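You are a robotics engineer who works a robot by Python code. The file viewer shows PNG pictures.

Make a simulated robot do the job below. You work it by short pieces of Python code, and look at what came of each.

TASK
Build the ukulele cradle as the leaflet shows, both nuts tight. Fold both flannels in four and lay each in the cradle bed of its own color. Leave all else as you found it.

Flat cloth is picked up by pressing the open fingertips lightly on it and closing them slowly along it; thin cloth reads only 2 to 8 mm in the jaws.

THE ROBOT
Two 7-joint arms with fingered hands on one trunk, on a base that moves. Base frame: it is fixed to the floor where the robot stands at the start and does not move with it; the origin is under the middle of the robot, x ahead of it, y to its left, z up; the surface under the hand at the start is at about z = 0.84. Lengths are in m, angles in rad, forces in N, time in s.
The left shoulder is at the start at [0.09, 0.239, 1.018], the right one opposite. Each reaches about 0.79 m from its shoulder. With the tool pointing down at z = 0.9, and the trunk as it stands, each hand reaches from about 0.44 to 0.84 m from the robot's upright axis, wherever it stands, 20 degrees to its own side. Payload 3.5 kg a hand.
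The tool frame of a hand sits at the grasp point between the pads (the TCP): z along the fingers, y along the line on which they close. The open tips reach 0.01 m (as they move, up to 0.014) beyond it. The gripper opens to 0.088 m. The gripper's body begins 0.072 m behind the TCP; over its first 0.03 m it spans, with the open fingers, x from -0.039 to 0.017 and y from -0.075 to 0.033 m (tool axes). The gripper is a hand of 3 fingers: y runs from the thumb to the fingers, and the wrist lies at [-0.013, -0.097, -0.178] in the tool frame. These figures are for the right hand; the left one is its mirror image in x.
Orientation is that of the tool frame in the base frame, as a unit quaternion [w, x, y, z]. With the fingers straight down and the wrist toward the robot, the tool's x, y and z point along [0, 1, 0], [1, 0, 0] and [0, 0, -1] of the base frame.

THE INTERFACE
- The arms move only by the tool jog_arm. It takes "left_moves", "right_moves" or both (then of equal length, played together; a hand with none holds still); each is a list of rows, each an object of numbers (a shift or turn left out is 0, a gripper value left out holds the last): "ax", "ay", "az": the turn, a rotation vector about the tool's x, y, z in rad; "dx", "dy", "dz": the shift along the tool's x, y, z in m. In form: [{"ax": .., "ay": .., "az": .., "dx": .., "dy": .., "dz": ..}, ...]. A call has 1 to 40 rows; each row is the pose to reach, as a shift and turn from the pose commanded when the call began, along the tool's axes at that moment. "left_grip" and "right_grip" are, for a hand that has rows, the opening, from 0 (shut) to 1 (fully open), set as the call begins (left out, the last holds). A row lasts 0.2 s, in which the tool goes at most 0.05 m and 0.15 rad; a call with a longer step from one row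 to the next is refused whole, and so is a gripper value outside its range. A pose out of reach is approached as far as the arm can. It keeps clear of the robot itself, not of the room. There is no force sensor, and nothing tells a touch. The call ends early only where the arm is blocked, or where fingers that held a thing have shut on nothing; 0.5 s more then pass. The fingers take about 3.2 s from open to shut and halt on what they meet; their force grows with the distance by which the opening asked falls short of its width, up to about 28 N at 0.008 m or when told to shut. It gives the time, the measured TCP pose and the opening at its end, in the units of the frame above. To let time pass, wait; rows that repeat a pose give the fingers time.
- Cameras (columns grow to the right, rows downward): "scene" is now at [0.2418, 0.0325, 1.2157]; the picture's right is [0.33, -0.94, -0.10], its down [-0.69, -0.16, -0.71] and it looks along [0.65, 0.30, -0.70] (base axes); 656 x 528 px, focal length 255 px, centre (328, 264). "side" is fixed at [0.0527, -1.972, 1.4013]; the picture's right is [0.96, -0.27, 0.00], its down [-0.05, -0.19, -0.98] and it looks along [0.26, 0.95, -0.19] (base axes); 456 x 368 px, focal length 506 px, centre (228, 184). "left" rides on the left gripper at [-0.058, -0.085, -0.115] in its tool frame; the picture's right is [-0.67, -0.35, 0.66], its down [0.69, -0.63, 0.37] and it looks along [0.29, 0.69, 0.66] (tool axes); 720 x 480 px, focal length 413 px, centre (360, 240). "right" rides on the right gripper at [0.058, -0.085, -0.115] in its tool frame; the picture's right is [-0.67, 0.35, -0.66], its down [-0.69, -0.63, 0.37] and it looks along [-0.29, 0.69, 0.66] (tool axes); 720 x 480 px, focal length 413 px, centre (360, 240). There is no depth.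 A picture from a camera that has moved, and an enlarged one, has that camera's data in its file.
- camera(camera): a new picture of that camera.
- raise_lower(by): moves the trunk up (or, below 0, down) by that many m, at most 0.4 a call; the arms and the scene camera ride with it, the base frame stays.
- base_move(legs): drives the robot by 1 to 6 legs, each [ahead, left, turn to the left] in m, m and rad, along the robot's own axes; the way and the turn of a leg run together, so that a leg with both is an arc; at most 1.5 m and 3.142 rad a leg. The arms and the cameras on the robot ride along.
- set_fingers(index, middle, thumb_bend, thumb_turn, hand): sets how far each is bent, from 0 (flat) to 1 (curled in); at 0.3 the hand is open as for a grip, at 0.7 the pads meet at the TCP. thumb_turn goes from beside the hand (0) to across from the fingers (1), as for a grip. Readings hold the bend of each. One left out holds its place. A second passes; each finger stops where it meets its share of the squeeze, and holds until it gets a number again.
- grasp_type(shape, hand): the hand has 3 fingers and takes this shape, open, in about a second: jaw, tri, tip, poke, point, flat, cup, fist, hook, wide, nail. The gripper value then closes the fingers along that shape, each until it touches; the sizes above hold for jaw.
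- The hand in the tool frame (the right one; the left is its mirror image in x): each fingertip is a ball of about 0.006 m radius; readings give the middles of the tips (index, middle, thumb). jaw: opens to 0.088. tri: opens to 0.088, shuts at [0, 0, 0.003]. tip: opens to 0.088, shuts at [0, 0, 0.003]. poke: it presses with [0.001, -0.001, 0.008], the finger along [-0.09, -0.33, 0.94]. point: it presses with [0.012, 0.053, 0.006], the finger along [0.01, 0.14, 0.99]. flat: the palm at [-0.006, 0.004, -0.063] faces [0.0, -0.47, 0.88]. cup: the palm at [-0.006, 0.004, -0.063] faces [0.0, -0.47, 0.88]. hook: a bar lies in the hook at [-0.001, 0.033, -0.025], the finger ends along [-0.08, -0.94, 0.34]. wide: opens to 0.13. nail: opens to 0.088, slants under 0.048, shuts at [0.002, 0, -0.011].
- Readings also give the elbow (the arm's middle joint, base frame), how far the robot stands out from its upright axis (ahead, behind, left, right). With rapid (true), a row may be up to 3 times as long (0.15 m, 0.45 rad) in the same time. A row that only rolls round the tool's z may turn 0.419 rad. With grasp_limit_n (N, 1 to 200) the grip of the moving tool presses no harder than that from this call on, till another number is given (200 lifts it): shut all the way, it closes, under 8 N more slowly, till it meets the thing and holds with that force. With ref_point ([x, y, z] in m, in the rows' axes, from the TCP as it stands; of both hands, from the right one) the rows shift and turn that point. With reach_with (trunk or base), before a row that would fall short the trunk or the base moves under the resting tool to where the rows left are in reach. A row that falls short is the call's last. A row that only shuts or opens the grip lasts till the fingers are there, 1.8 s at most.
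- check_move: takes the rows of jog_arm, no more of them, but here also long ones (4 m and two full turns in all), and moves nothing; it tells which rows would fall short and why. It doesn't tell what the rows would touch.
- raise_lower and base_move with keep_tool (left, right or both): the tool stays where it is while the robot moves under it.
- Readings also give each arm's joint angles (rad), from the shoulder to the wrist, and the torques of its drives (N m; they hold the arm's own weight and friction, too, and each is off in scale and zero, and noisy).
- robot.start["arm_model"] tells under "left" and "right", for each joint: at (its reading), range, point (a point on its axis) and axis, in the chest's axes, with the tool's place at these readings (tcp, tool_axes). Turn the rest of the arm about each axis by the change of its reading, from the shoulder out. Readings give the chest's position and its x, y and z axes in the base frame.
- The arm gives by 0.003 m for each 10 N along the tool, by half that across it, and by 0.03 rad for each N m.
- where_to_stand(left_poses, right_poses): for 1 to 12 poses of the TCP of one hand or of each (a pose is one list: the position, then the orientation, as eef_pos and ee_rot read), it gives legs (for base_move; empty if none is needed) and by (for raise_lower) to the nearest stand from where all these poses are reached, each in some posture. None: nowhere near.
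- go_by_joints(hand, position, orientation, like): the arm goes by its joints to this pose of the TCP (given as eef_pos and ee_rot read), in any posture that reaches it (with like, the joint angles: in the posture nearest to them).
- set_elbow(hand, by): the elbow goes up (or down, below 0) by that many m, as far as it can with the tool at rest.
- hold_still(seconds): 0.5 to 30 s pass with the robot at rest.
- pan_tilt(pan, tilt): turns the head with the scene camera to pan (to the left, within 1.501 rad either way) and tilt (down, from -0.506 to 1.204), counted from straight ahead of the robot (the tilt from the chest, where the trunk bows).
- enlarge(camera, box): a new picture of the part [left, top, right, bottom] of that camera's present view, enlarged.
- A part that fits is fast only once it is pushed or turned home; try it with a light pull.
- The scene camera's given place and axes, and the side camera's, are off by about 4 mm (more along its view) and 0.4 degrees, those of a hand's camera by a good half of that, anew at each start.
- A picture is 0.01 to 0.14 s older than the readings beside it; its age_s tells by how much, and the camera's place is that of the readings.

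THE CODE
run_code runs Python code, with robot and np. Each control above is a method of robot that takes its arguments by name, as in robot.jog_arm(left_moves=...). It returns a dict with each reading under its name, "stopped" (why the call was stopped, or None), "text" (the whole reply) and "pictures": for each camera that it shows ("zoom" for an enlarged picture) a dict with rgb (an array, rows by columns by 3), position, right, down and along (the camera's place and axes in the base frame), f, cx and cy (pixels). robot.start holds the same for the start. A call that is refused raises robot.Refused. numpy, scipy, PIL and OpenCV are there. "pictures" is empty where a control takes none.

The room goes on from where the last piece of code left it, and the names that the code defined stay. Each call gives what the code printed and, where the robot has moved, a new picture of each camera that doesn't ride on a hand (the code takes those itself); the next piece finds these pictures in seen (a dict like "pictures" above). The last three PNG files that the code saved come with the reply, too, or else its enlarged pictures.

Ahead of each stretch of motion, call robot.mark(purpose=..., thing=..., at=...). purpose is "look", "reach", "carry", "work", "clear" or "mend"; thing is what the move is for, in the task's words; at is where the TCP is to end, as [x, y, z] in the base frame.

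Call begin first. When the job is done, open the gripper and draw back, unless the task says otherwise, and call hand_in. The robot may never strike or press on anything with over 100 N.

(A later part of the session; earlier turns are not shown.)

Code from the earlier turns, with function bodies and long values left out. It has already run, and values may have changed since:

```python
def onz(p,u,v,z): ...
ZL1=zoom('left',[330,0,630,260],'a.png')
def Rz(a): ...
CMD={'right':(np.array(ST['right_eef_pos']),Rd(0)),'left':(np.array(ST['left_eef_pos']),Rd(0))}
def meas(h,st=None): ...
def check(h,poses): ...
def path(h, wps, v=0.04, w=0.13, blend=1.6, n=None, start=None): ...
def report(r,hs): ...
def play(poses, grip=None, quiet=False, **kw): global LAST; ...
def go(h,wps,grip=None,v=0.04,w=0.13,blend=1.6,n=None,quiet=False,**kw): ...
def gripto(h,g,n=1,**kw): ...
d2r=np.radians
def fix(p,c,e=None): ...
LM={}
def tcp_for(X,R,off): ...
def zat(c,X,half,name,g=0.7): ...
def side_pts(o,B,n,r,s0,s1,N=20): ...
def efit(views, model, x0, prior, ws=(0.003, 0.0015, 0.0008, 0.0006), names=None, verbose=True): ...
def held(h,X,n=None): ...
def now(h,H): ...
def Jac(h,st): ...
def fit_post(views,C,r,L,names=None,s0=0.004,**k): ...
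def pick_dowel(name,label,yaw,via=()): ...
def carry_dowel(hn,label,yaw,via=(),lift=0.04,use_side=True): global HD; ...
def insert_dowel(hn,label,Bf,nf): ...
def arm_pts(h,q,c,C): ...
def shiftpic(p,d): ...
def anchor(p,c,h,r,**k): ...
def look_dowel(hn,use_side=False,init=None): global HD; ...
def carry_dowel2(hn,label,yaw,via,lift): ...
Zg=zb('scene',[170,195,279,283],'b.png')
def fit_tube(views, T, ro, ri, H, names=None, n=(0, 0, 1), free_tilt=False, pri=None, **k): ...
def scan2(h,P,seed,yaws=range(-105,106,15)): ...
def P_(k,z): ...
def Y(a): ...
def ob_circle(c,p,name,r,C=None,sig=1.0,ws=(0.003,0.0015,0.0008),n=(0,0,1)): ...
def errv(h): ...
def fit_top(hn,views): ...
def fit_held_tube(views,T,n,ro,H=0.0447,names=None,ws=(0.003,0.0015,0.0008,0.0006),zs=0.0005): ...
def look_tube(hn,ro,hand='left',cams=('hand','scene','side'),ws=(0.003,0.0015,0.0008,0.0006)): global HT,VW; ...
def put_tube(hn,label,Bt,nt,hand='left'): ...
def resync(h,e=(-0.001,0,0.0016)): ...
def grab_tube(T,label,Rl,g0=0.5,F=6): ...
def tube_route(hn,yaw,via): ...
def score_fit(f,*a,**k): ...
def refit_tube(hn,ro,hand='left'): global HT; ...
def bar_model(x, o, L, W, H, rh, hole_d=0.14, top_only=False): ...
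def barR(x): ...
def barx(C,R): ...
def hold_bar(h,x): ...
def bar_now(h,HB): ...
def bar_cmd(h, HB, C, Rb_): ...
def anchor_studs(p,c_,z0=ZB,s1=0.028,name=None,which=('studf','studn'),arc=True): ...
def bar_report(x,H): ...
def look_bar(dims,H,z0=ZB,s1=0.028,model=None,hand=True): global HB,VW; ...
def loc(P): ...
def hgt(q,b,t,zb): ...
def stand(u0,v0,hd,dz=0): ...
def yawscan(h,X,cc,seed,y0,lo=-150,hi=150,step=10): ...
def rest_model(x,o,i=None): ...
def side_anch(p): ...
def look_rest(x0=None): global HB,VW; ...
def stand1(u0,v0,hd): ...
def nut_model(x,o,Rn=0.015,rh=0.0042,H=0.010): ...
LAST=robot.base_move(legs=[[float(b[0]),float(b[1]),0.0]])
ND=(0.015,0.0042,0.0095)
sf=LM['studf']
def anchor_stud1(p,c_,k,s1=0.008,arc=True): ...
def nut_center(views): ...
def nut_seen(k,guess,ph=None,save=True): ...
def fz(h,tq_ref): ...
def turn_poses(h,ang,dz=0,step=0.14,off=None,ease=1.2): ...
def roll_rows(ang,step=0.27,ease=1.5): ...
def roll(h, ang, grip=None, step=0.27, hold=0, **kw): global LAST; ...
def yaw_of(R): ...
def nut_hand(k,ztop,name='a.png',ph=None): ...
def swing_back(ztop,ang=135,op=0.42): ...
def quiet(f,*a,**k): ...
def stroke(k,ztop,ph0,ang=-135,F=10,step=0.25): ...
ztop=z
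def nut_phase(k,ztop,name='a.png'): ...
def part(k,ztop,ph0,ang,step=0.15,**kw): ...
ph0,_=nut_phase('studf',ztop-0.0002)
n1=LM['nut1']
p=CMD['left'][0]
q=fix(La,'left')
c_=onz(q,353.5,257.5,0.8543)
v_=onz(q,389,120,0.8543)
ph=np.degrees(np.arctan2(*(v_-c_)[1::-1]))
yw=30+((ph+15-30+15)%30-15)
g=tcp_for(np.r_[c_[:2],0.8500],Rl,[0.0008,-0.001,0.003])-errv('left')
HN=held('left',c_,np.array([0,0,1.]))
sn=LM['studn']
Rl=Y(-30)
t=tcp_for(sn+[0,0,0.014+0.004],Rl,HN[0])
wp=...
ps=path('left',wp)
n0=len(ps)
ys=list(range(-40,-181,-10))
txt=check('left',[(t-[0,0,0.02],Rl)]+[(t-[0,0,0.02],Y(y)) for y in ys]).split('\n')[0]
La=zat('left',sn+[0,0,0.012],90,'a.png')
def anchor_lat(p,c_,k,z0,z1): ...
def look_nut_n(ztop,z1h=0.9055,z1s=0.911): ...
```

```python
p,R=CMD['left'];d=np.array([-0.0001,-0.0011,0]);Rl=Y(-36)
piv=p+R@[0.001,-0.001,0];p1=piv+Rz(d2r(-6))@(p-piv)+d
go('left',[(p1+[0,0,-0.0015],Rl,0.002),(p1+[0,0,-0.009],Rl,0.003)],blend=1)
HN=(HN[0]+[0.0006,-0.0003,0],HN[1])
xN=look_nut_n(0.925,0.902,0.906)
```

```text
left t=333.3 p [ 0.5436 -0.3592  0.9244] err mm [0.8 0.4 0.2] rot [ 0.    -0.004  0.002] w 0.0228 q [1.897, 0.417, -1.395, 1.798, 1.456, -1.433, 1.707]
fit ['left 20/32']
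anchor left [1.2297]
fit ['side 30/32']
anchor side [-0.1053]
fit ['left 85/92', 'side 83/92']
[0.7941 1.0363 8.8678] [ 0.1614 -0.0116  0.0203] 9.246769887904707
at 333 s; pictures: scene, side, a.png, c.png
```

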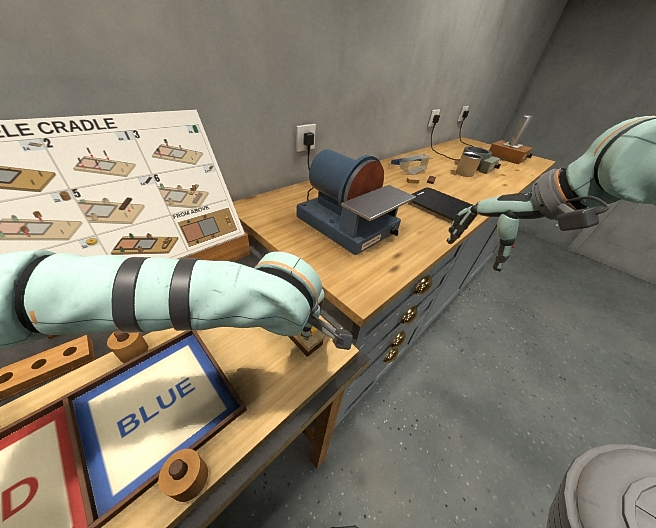

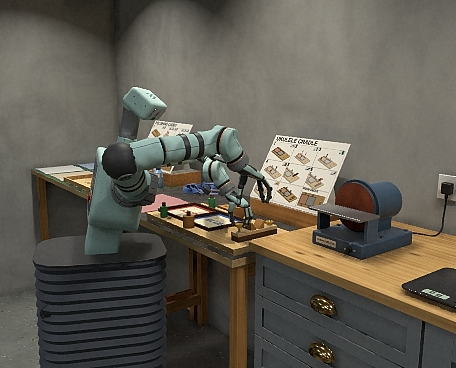

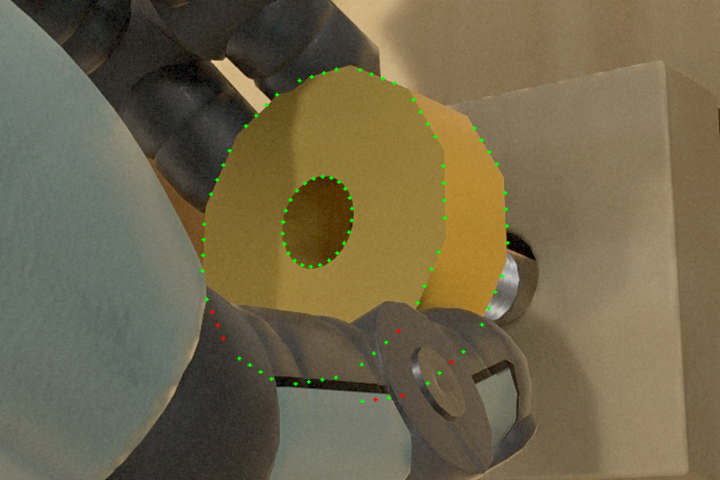

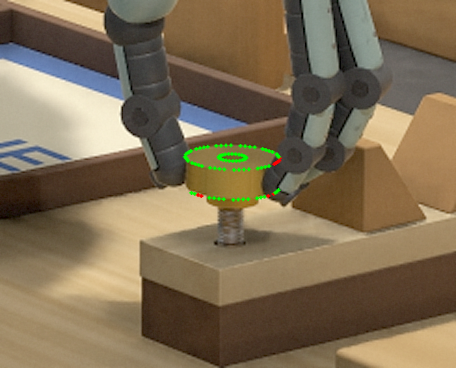

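```python
p,R=CMD['left']
go('left',[(p+[-0.0006,0,-0.0092],None,0.003)],blend=1)
ph0,dbg=nut_phase('studn',0.9179);print(ph0)
robot.mark(purpose='work',thing='second nut',at=list(CMD['left'][0]))
OFF=CMD['left'][1].T@(np.r_[sn[:2],CMD['left'][0][2]]-meas('left')[0]*[1,1,0]-[0,0,CMD['left'][0][2]]);print(OFF)
ps=turn_poses('left',d2r(-130),-0.0005);txt=check('left',ps).split('\n')[0];print(len(ps),txt);assert txt.startswith('every')
play({'left':ps},{'left':0},grasp_limit_n=10);print(LAST['left_fingertips'],LAST['left_elbow'])
ph1,dbg=nut_phase('studn',0.9175);print(ph1,(ph0-130)%30)
x2=nut_seen('studn',sn+[0,0,0.0007],d2r(ph1))
```

```text
left t=334.8 p [ 0.5428 -0.3595  0.9157] err mm [0.6 0.1 0.7] rot [ 0.    -0.004  0.004] w 0.023 q [1.881, 0.41, -1.405, 1.798, 1.431, -1.428, 1.716]
7.402720512601561
[ 0.0016 -0.0019  0.    ]
18 every row is in reach
left t=339.0 p [ 0.5399 -0.3563  0.9156] err mm [ 0.5 -0.3  1.1] rot [-0.002 -0.003 -0.001] w 0.0192 q [1.778, 0.023, -1.066, 0.766, 2.78, -2.243, -0.925]
[[-0.0047, 0.0137, 0.0037], [0.0087, 0.0152, 0.0026], [-0.0014, -0.0201, 0.0029]] [0.471, -0.106, 1.078]
28.47617897709316 27.40272051260156
fit ['scene 65/92', 'side 83/92']
nut [-0.441   0.1694  0.7426] phase 28.134421833330382 tilt [-0.0049  0.0026]
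at 339 s; pictures: scene, side, a.png, b.png, c.png
```

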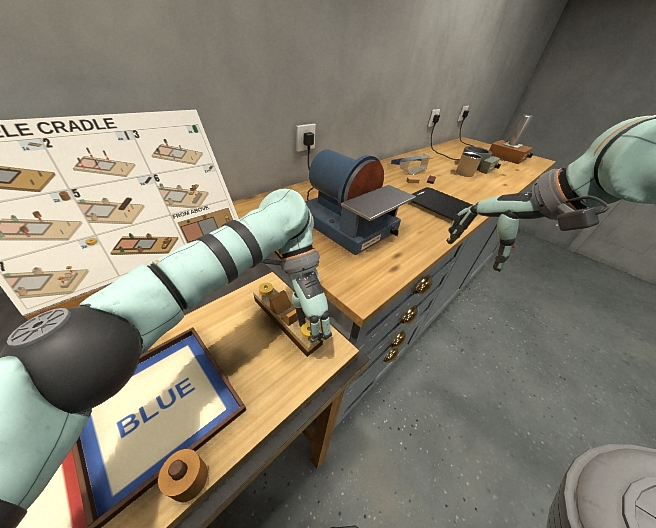

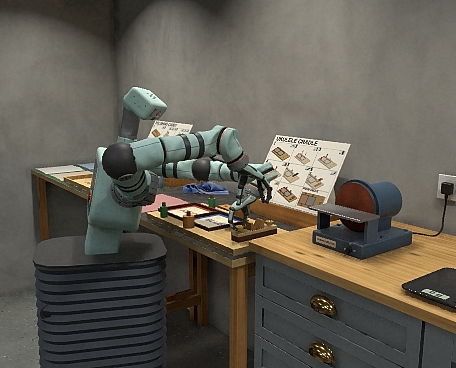

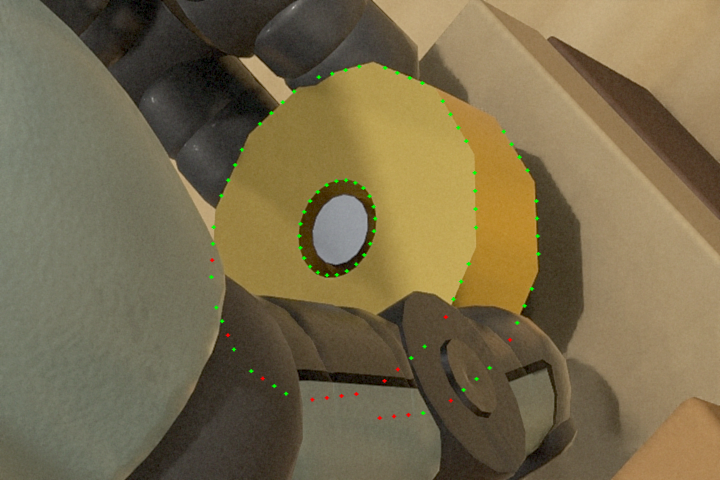

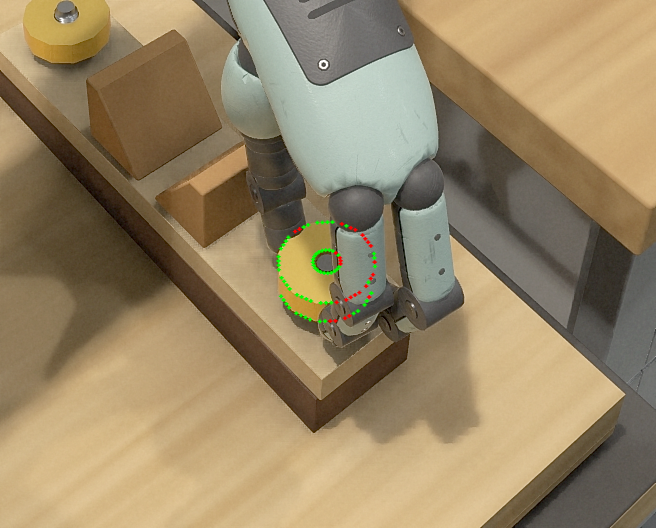

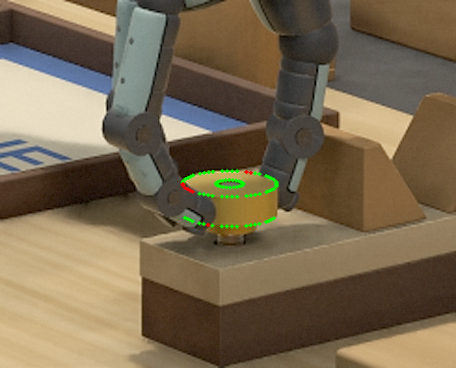

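```python
ztop=sn[2]+0.00074
p,R=CMD['left'];yw=yaw_of(R)
play({'left':[(p,R),(np.r_[sn[:2]+[-0.0008,0],ztop-0.0015],Y(yw))]},{'left':0.42})
roll('left',d2r(-37-yw),step=0.3);report(LAST,['left'])
ph,_=nut_phase('studn',ztop);print(ph)
def stroke_n(ztop,ph0,ang=-120,F=10,step=0.25):
    gripto('left',0,grasp_limit_n=F,quiet=True);ya=yaw_of(meas('left')[1])
    roll('left',d2r(ang),step=step);yb=yaw_of(meas('left')[1])
    ph,_=nut_phase('studn',ztop-0.0004)
    x=quiet(nut_seen,'studn',np.r_[sn[:2],ztop-0.0004],d2r(ph));dy=(yb-ya+180)%360-180;slip=((ph-ph0-dy)+15)%30-15
    print('t %.1f turned %.1f slip %.1f phase %.1f  top-stud %.2f'%(LAST['time_s'],dy,slip,ph%30,(x[2]-sn[2])*1000),'err',(errv('left')*1000).round(1),'lag %.1f'%(yb-yaw_of(CMD['left'][1])),LAST['left_joint torques'][4:],LAST['left_joint angles'][4])
    return x[2],ph,slip
NS=0
for i in range(5):
    if i: swing_back(ztop,120)
    z,ph,slip=stroke_n(ztop,ph);NS+=1;dz=ztop-z;ztop=z if abs(dz-0.0004)<0.0005 else ztop-0.0004
    if LAST['stopped'] or dz<0.0001: break
```

```text
left t=340.9 p [ 0.5424 -0.3572  0.9162] err mm [ 0.9 -0.1  0.3] rot [-0.001 -0.004  0.002] w 0.035 q [1.785, 0.012, -1.065, 0.737, 2.786, -2.255, -0.93]
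left t=343.3 p [ 0.5423 -0.3566  0.9155] err mm [ 0.8  0.5 -0.4] rot [-0.005 -0.003  0.004] w 0.035 q [1.909, 0.431, -1.45, 1.812, 1.421, -1.354, 1.703]
28.5356110072584
t 347.3 turned -120.4 slip 2.9 phase 1.1  top-stud 0.34 err [ 0.7 -1.  -0.3] lag -0.3 [0.26, -0.17, 0.11] 2.719
t 354.9 turned -120.2 slip 0.7 phase 1.6  top-stud -0.12 err [ 0.8 -0.7  0.1] lag -0.3 [0.48, -0.18, 0.04] 2.731
t 362.0 turned -120.1 slip 0.9 phase 2.3  top-stud -0.44 err [ 0.6  0.1 -0.1] lag -0.2 [0.46, 0.17, 0.03] 2.745
t 369.7 turned -120.2 slip 0.4 phase 2.5  top-stud -0.83 err [ 0.9 -0.8 -0.3] lag -0.2 [0.29, -0.19, 0.08] 2.745
t 377.2 turned -120.1 slip -2.3 phase 0.1  top-stud -1.37 err [ 0.6 -1.3 -0.5] lag -0.2 [0.35, -0.31, 0.08] 2.742
at 377 s; pictures: scene, side, a.png, b.png, c.png
```

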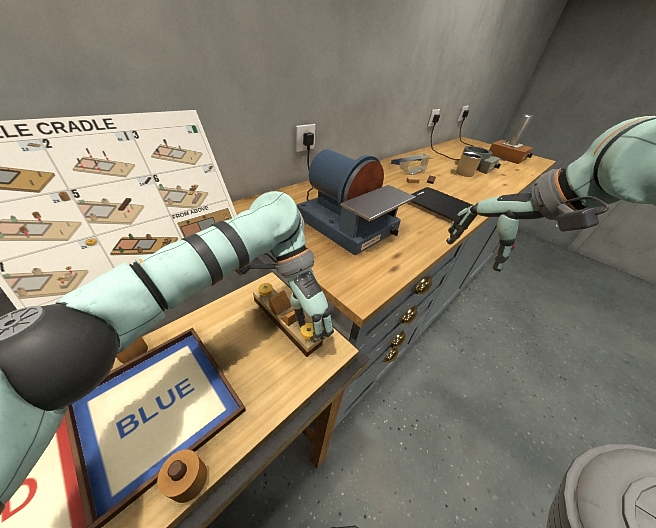

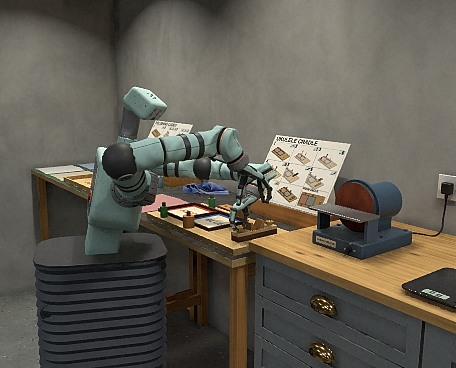

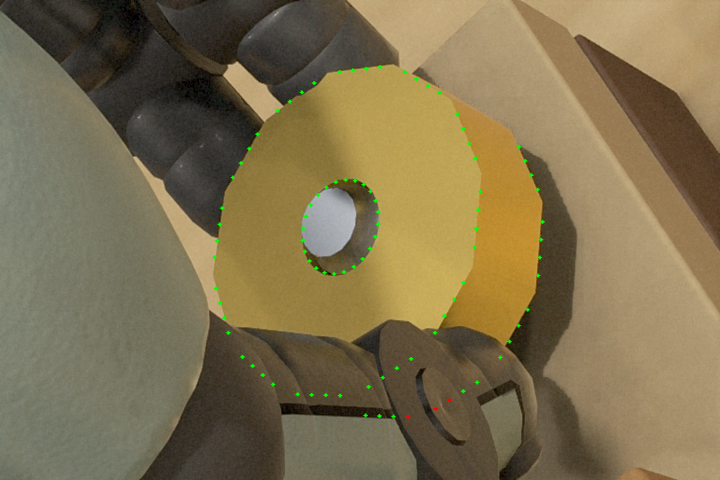

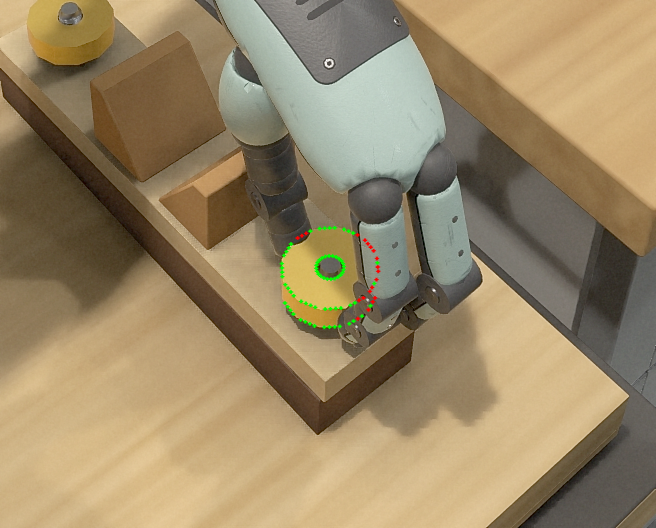

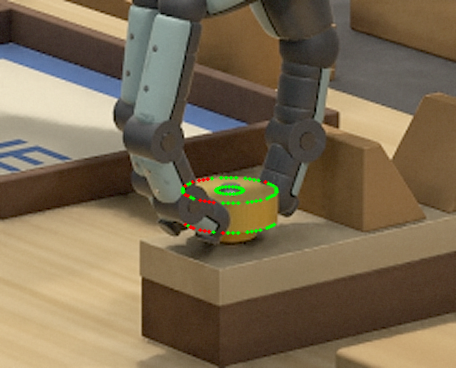

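```python
for i in range(6):
    swing_back(ztop,120)
    z,ph,slip=stroke_n(ztop,ph);NS+=1;dz=ztop-z;ztop=z if abs(dz-0.0004)<0.0005 else ztop-0.0004
    if LAST['stopped'] or dz<0.0001 or abs(slip)>6 or ztop-sn[2]<-0.0037: break
print(NS)
```

```text
t 384.5 turned -120.0 slip 1.0 phase 1.1  top-stud -1.70 err [ 0.6  0.4 -0.1] lag -0.2 [0.34, 0.04, 0.02] 2.759
t 392.1 turned -120.1 slip 2.4 phase 3.4  top-stud -2.17 err [ 0.8 -1.2 -0.2] lag -0.3 [0.25, -0.35, 0.09] 2.754
t 399.6 turned -120.2 slip -1.6 phase 1.6  top-stud -2.57 err [ 0.7 -1.  -0.4] lag 0.0 [0.52, -0.19, 0.04] 2.745
t 407.3 turned -120.4 slip -0.4 phase 0.8  top-stud -2.94 err [ 0.6 -0.4 -0.5] lag -0.2 [0.28, -0.02, 0.03] 2.744
t 414.9 turned -120.1 slip 3.8 phase 4.5  top-stud -3.41 err [ 1.1 -0.5 -0.4] lag -0.2 [0.85, 0.01, 0.08] 2.738
t 422.3 turned -120.0 slip -2.5 phase 2.0  top-stud -3.87 err [ 0.8 -0.7 -0.4] lag -0.2 [0.76, 0.02, 0.09] 2.733
11
at 424 s; pictures: scene, side, a.png, b.png, c.png
```

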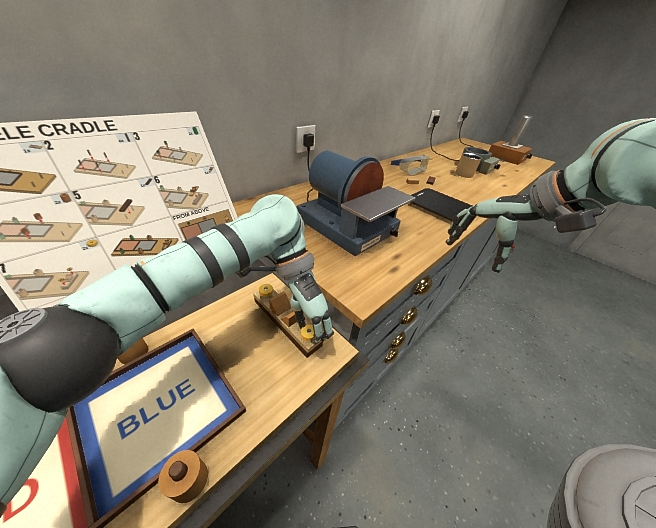

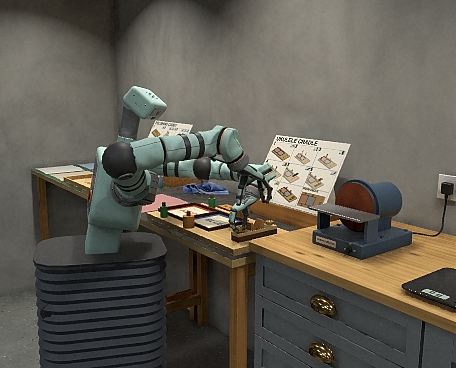

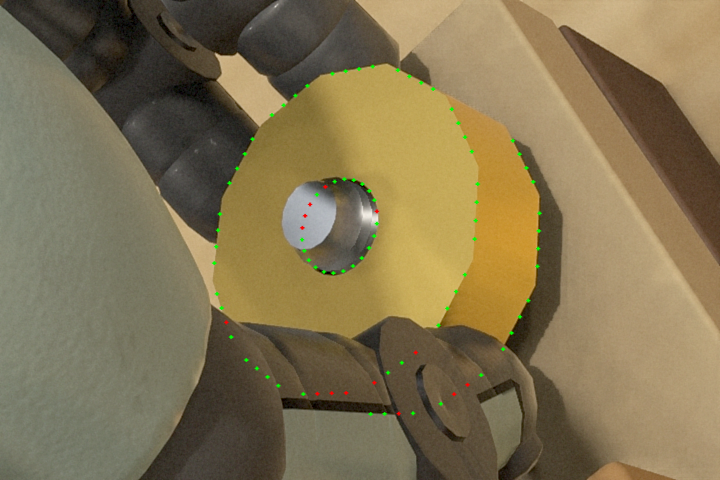

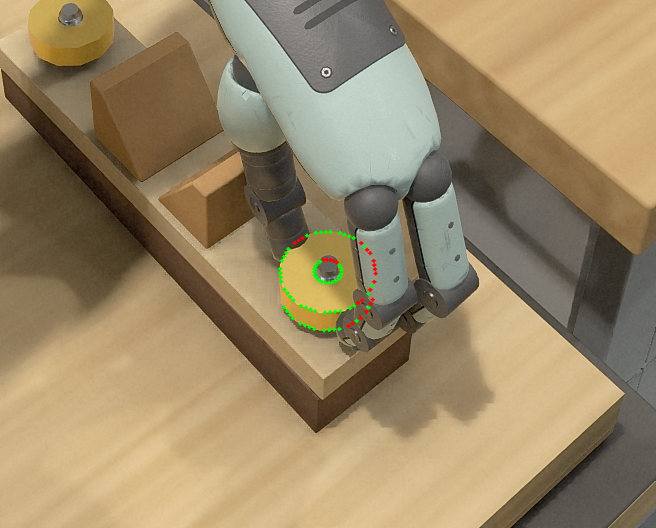

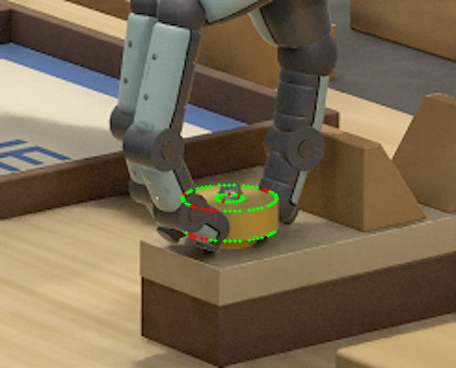

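```python
swing_back(ztop,120)
gripto('left',0,grasp_limit_n=16,quiet=True)
ph_h,_=nut_phase('studn',ztop);print(ph_h)
for i in range(5):
    ph_h,turn=part('studn',ztop-0.0002,ph_h,-20)
    if turn>-12: break
```

```text
1.9255853118051256
t 429.9 yaw -56.8 hand turned -19.7 nut turned -17.7 (mod 30) phase 14.2 err [ 0.5  0.1 -0.2] lag 0.2 [12.63, 4.0, 6.57, -1.22, -0.16, 0.12, -0.04] 0.0209 [[-0.0046, 0.0169, 0.0031], [0.0088, 0.0157, 0.0029], [-0.001, -0.0183, 0.0021]]
t 431.0 yaw -76.7 hand turned -19.9 nut turned -17.3 (mod 30) phase 26.9 err [ 0.7  0.2 -0.2] lag 0.3 [12.67, 3.12, 6.71, -0.36, 0.27, 0.39, -0.05] 0.0209 [[-0.0046, 0.0169, 0.0031], [0.0088, 0.0157, 0.0029], [-0.0025, -0.0167, 0.0021]]
t 432.2 yaw -96.7 hand turned -20.0 nut turned -19.6 (mod 30) phase 7.3 err [ 0.7  0.3 -0.2] lag 0.3 [13.35, 3.15, 6.67, 0.3, 0.29, 0.17, -0.04] 0.0211 [[-0.0046, 0.0169, 0.0031], [0.0088, 0.0157, 0.0029], [-0.0008, -0.0178, 0.0016]]
t 433.2 yaw -116.6 hand turned -19.9 nut turned -10.7 (mod 30) phase 26.5 err [ 1.3 -0.1 -0.4] lag 0.4 [13.85, 1.71, 5.86, 1.36, 1.01, -0.04, 0.0] 0.0211 [[-0.0046, 0.0169, 0.0031], [0.0101, 0.0148, 0.0025], [-0.0008, -0.0175, 0.0019]]
at 433 s; pictures: scene, side, a.png
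```

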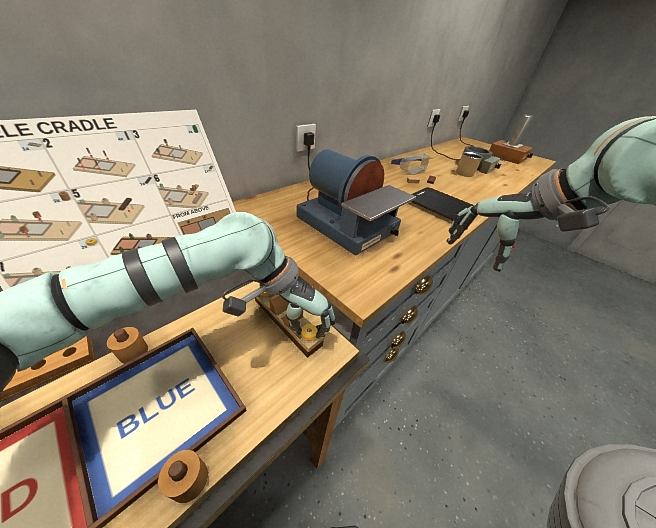

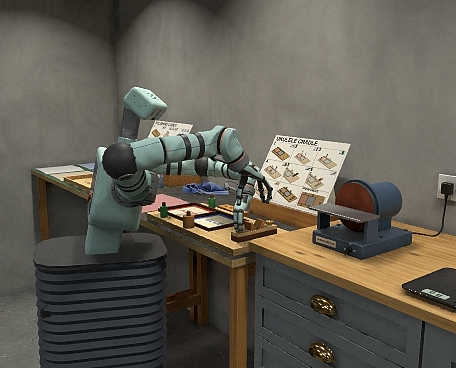

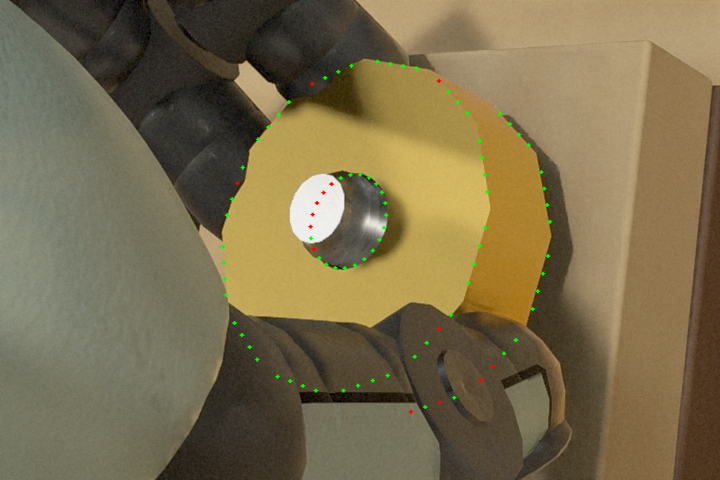

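```python
gripto('left',0,grasp_limit_n=26,quiet=True)
for i in range(2):
    ph_h,turn=part('studn',ztop-0.0003,ph_h,-14)
    if turn>-1.5 and i: break
```

```text
t 435.0 yaw -131.3 hand turned -14.3 nut turned -3.2 (mod 30) phase 23.4 err [-0.8  1.9 -0. ] lag -0.3 [15.33, 3.17, 6.94, -0.78, -0.25, 1.18, -0.16] 0.0163 [[-0.0062, 0.0146, 0.0032], [0.0105, 0.0158, 0.0036], [0.0, -0.0165, 0.0023]]
t 436.4 yaw -145.3 hand turned -14.0 nut turned -21.2 (mod 30) phase 2.2 err [-2.9  3.2  0.1] lag -0.3 [16.02, 5.47, 7.48, -1.22, -0.19, 1.33, -0.1] 0.017 [[0.0002, 0.0149, 0.0025], [0.0085, 0.0159, 0.0037], [-0.0034, -0.0167, 0.0022]]
at 436 s; pictures: scene, side, a.png
```

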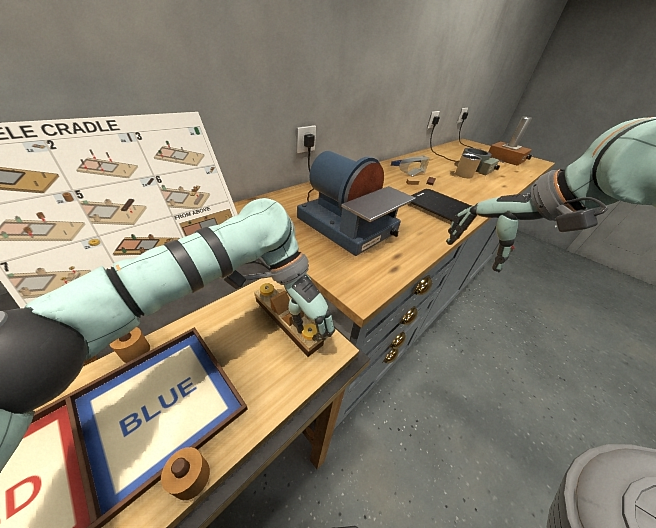

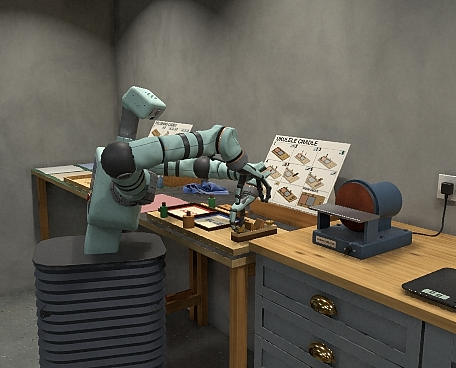

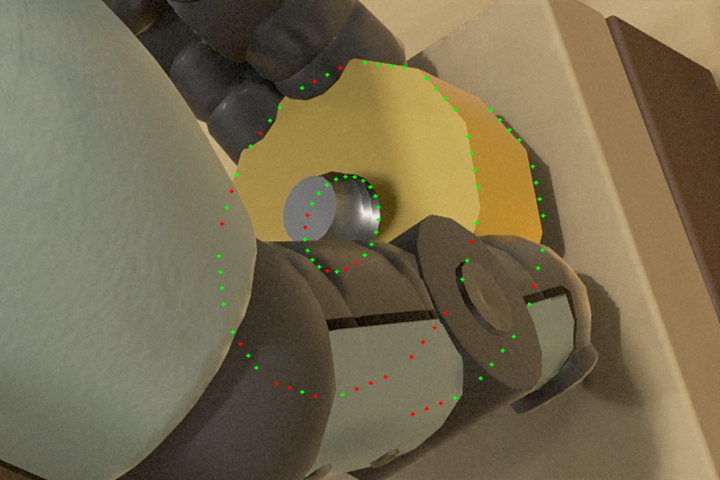

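```python
p,R=CMD['left']
play({'left':[(p,R),(p,R)]},{'left':0.42},grasp_limit_n=16)
ph0,dbg=nut_phase('studn',ztop-0.0003);print('released phase',ph0,dbg)
x=nut_seen('studn',np.r_[sn[:2],ztop-0.0003],d2r(ph0))
```

```text
left t=437.8 p [ 0.5416 -0.3568  0.9114] err mm [0.1 0.3 0.1] rot [-0.    -0.004  0.001] w 0.0367 q [1.733, 0.187, -1.155, 1.028, 2.616, -1.801, -0.801]
released phase 29.735594698229995 [(np.float64(26.3), np.float64(29.7)), (np.float64(26.2), np.float64(29.9)), (np.float64(26.2), np.float64(29.7)), (np.float64(26.2), np.float64(29.9))]
fit ['scene 86/92', 'side 74/92']
nut [-0.5404  0.1267 -4.0098] phase 29.87910409131301 tilt [-0.0028 -0.0116]
at 438 s; pictures: scene, side, a.png, b.png, c.png
```

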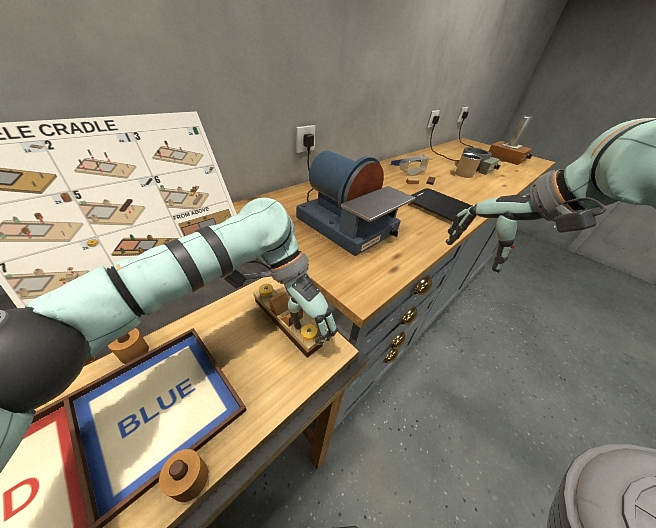

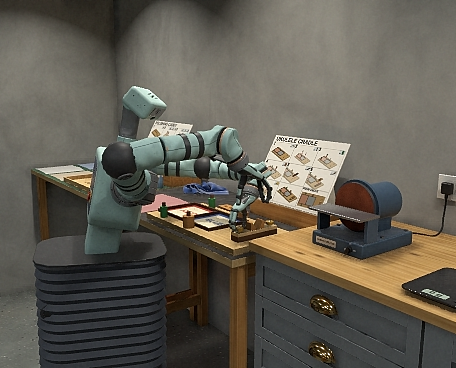

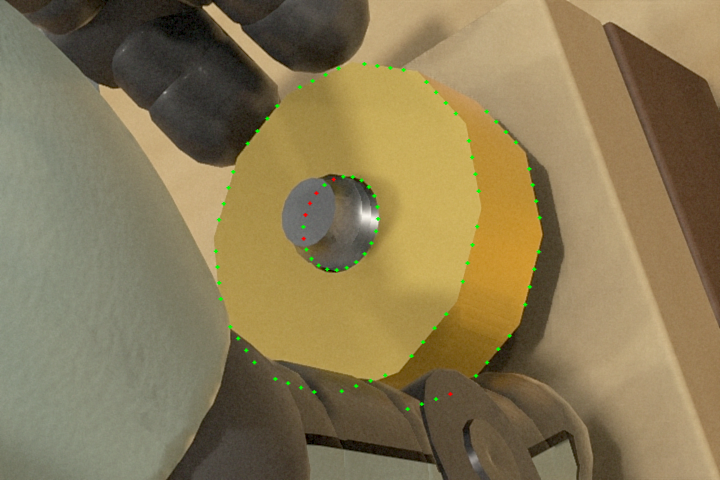

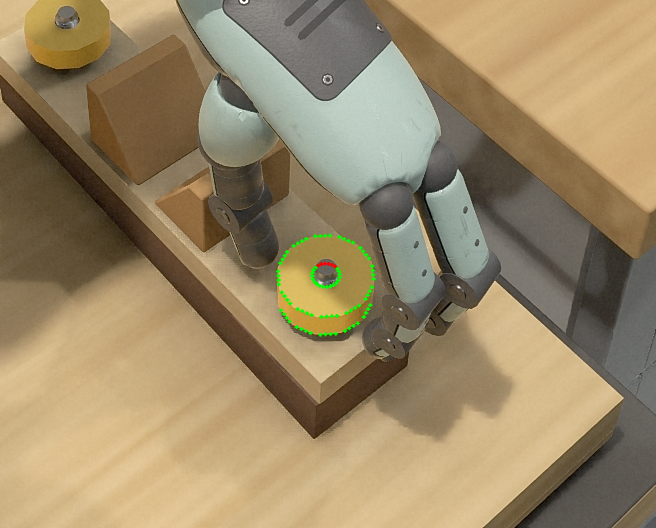

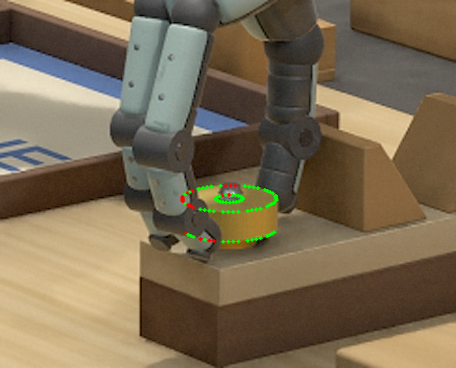

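```python
yw=yaw_of(CMD['left'][1]);roll('left',d2r(-45-yw),step=0.3);report(LAST,['left'])
print('base lag',yaw_of(meas('left')[1])-yaw_of(CMD['left'][1]),LAST['left_joint torques'])
gripto('left',0,grasp_limit_n=16,quiet=True)
ph_h,_=nut_phase('studn',ztop-0.0003);print(ph_h,LAST['left_joint torques'],LAST['left_fingertips'])
tot=0
for i in range(5):
    ph_h,turn=part('studn',ztop-0.0003,ph_h,-10);tot+=turn
    if turn>-2.5: break
print(tot)
```

```text
left t=440.0 p [ 0.5422 -0.3568  0.9112] err mm [ 0.7  0.3 -0.1] rot [-0.004  0.    -0.004] w 0.0377 q [1.998, 0.464, -1.571, 1.805, 1.415, -1.096, 1.517]
base lag -0.22698533899428952 [12.01, 4.11, 5.91, -1.85, -0.18, 0.1, -0.04]
0.3156681273056563 [11.91, 4.42, 6.16, -1.13, -0.1, 0.13, -0.06] [[-0.0054, 0.0177, 0.0032], [0.0104, 0.0156, 0.003], [0.0004, -0.0178, 0.0024]]
t 442.4 yaw -54.8 hand turned -9.6 nut turned -0.4 (mod 30) phase 29.9 err [ 0.5 -0.  -0.2] lag 0.2 [12.4, 5.02, 6.61, -1.56, -0.18, 0.22, -0.08] 0.0216 [[-0.0043, 0.0183, 0.003], [0.0087, 0.0158, 0.0029], [-0.0011, -0.0177, 0.0022]]
-0.37963507693872245
at 442 s; pictures: scene, side, a.png
```

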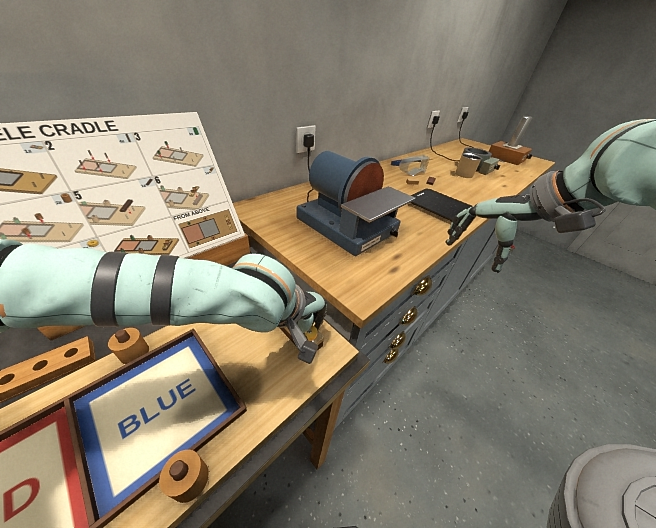

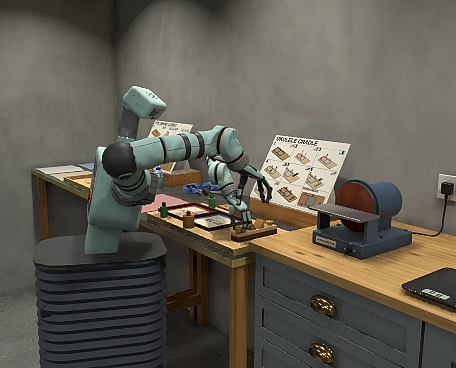

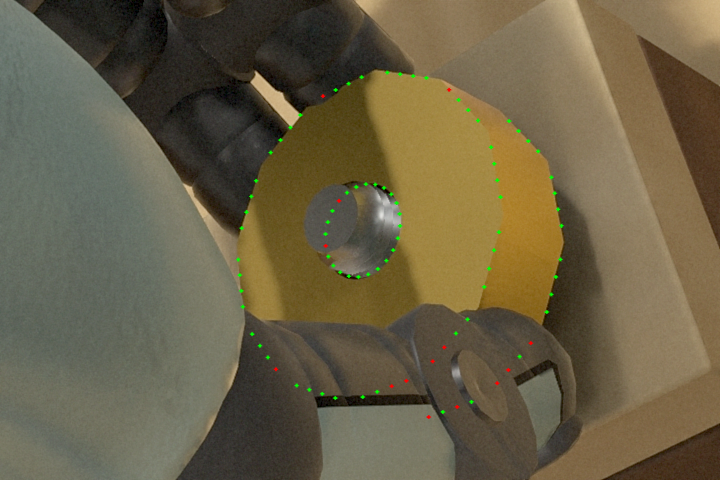

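```python
for i in range(3):
    ph_h,turn=part('studn',ztop-0.0003,ph_h,-10);tot+=turn
    if np.linalg.norm(errv('left')[:2]-[0.0007,0.0003])>0.002 or turn>2.5: break
print(tot)
```

```text
t 443.3 yaw -64.5 hand turned -9.6 nut turned -1.3 (mod 30) phase 28.6 err [ 0.6 -0.  -0.2] lag 0.5 [13.0, 4.24, 6.61, -1.51, -0.14, 0.12, -0.16] 0.0211 [[-0.0038, 0.0171, 0.0027], [0.0086, 0.0156, 0.0032], [-0.0038, -0.0167, 0.0018]]
t 444.3 yaw -74.5 hand turned -10.0 nut turned -10.0 (mod 30) phase 18.6 err [ 0.3 -0.1 -0. ] lag 0.5 [13.07, 5.34, 6.57, -2.17, -0.52, 0.09, -0.27] 0.0202 [[-0.0065, 0.0167, 0.0038], [0.0097, 0.0149, 0.0033], [-0.0022, -0.0161, 0.0023]]
t 445.3 yaw -84.5 hand turned -10.0 nut turned -4.2 (mod 30) phase 14.4 err [ 0.3  0.2 -0.2] lag 0.5 [12.76, 4.25, 6.26, -1.76, -0.35, -0.06, -0.32] 0.0202 [[-0.0064, 0.0174, 0.0031], [0.0097, 0.0149, 0.0033], [-0.0022, -0.0161, 0.0023]]
-15.871935252953197
at 445 s; pictures: scene, side, a.png
```

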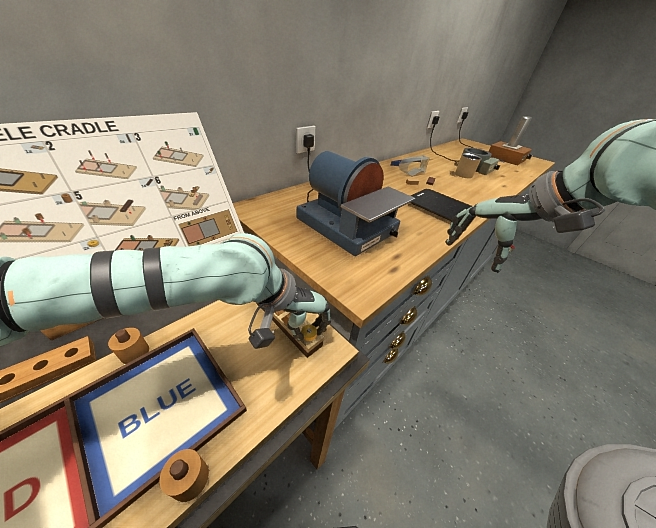

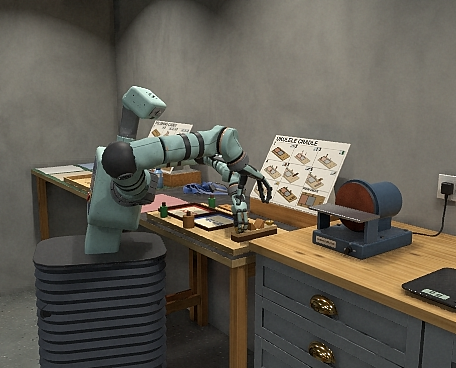

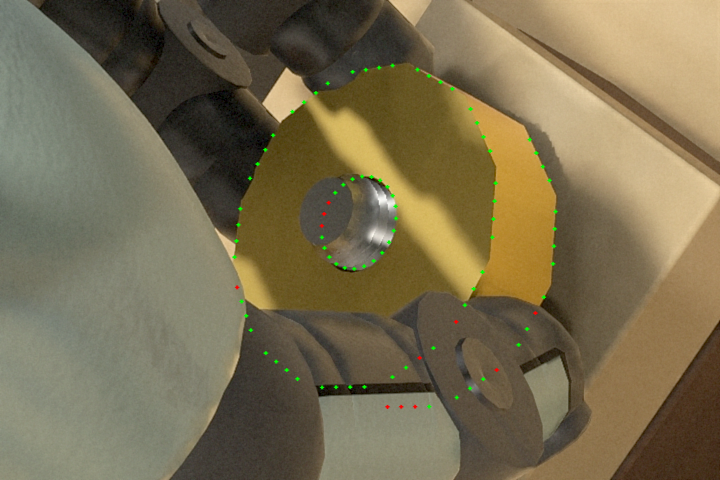

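```python
gripto('left',0,grasp_limit_n=19,quiet=True)
for i in range(4):
    ph_h,turn=part('studn',ztop-0.0003,ph_h,-10);tot+=turn
    if np.linalg.norm(errv('left')[:2]-[0.0007,0.0003])>0.002 or turn>-1.0: break
print(tot)
```

```text
t 447.0 yaw -94.5 hand turned -9.9 nut turned 0.4 (mod 30) phase 14.8 err [ 3.3  0.2 -0.1] lag 0.5 [12.69, 1.02, 5.95, 2.61, 1.34, 0.17, 0.08] 0.0197 [[-0.0058, 0.0178, 0.0035], [0.009, 0.0129, 0.0036], [0.0015, -0.0153, 0.0025]]
-15.511483566031133
at 447 s; pictures: scene, side, a.png
```

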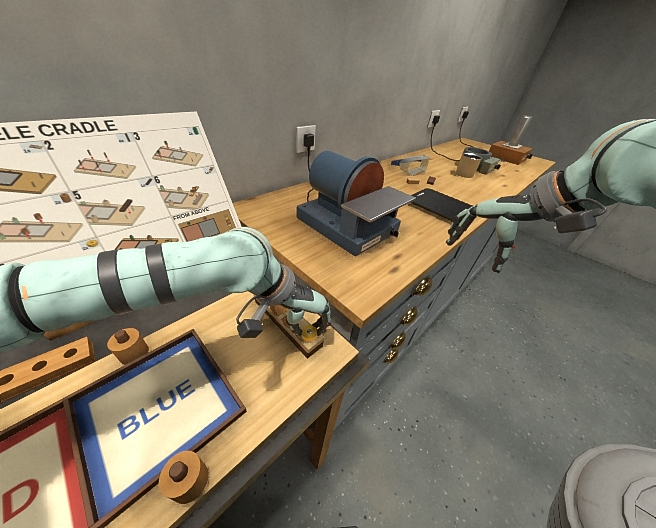

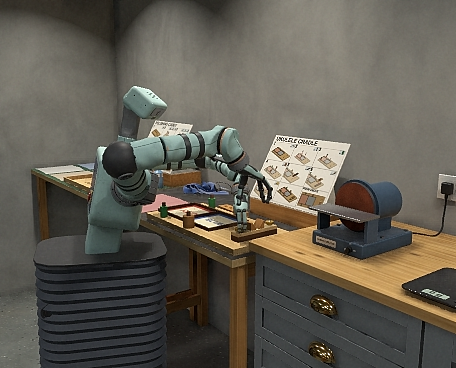

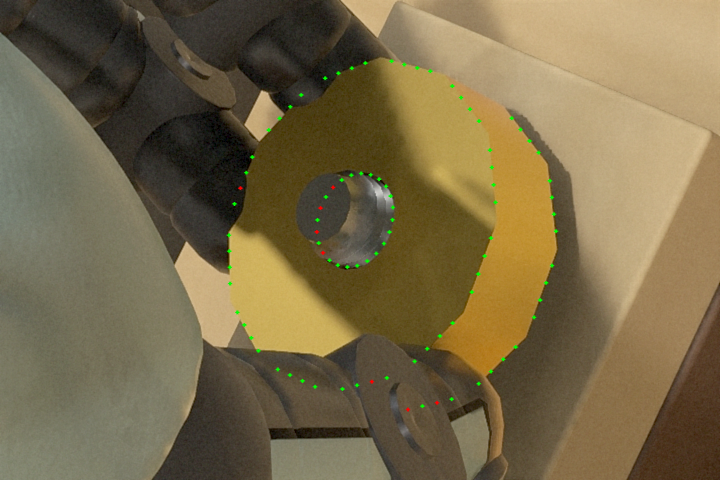

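```python
p,R=CMD['left']
play({'left':[(p,R),(p,R)]},{'left':0.42},quiet=True)
yw=yaw_of(CMD['left'][1]);roll('left',d2r(-56-yw),step=0.25)
ph_h,_=nut_phase('studn',ztop-0.0003);print('released',ph_h,'base lag',yaw_of(meas('left')[1])-yaw_of(CMD['left'][1]))
gripto('left',0,grasp_limit_n=22,quiet=True)
for a in (-14,-8,-6):
    ph_h,turn=part('studn',ztop-0.0003,ph_h,a)
    if np.linalg.norm(errv('left')[:2]-[0.0007,0.0003])>0.0025: break
```

```text
released 14.741999438661052 base lag -0.06401974499727459
t 452.7 yaw -69.7 hand turned -13.7 nut turned -0.8 (mod 30) phase 13.9 err [ 2.7  0.7 -0.3] lag 0.3 [12.64, 2.47, 7.56, 0.65, 0.51, 1.02, -0.02] 0.0197 [[-0.0026, 0.0177, 0.003], [0.0102, 0.0134, 0.0031], [-0.0042, -0.0162, 0.0022]]
t 453.7 yaw -77.6 hand turned -7.9 nut turned -0.3 (mod 30) phase 13.7 err [-0.4 -0.4 -0.1] lag 0.4 [12.86, 4.92, 6.35, -2.25, -0.43, -0.04, -0.29] 0.0187 [[-0.0051, 0.0166, 0.0033], [0.0107, 0.015, 0.0033], [-0.0034, -0.0159, 0.0022]]
t 454.7 yaw -83.5 hand turned -5.9 nut turned -2.6 (mod 30) phase 11.1 err [-1.1 -0.2 -0.2] lag 0.5 [12.48, 6.46, 5.64, -2.25, -0.69, -0.39, -0.42] 0.0192 [[-0.0033, 0.0173, 0.0029], [0.0102, 0.0167, 0.0028], [-0.0035, -0.0157, 0.0017]]
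at 455 s; pictures: scene, side, a.png
```

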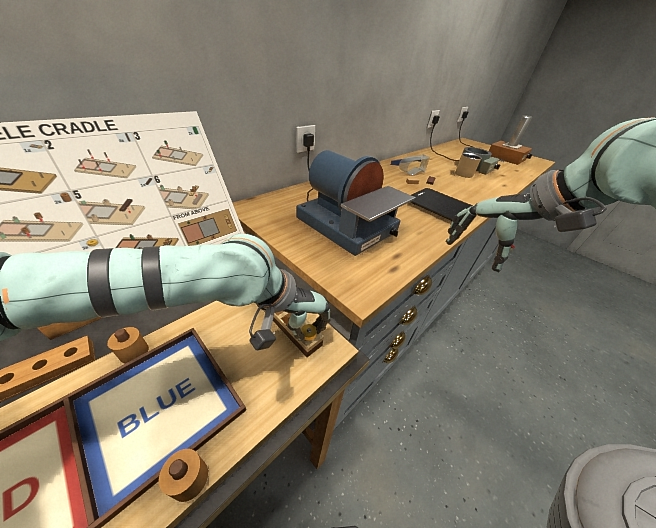

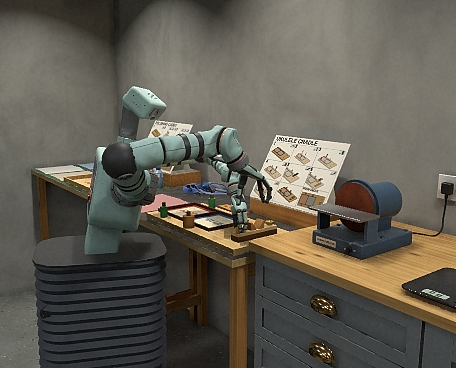

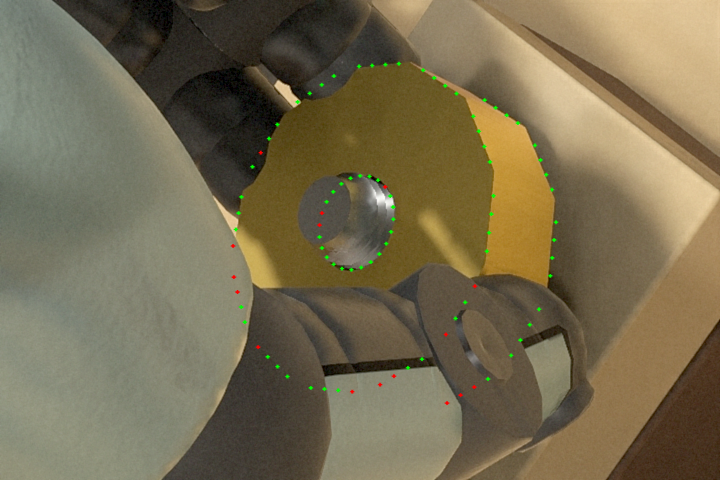

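```python
for a in (-7,-6):
    ph_h,turn=part('studn',ztop-0.0003,ph_h,a)
    if np.linalg.norm(errv('left')[:2]-[0.0007,0.0003])>0.0025 or turn>-0.8: break
robot.mark(purpose='clear',thing='second nut',at=list(CMD['left'][0]+[0,0,0.08]))
p,R=CMD['left']
play({'left':[(p,R),(p,R)]},{'left':0.44},quiet=True)
ph_h,_=nut_phase('studn',ztop-0.0003);print('released',ph_h)
```

```text
t 455.7 yaw -90.3 hand turned -6.9 nut turned -1.6 (mod 30) phase 9.5 err [-1.  -0.  -0.1] lag 0.7 [13.95, 7.22, 7.11, -3.05, -0.93, -0.09, -0.49] 0.0197 [[-0.0024, 0.0166, 0.0028], [0.0096, 0.0149, 0.0034], [-0.0023, -0.0175, 0.0014]]
t 456.6 yaw -96.3 hand turned -6.0 nut turned -3.9 (mod 30) phase 5.6 err [-1.  -0.1 -0.1] lag 0.7 [14.45, 6.01, 7.5, -2.65, -0.96, 0.15, -0.44] 0.0197 [[-0.0024, 0.0166, 0.0028], [0.0096, 0.0149, 0.0034], [-0.0039, -0.0162, 0.0017]]
released 5.9244119432502105
at 458 s; pictures: scene, side, a.png
```

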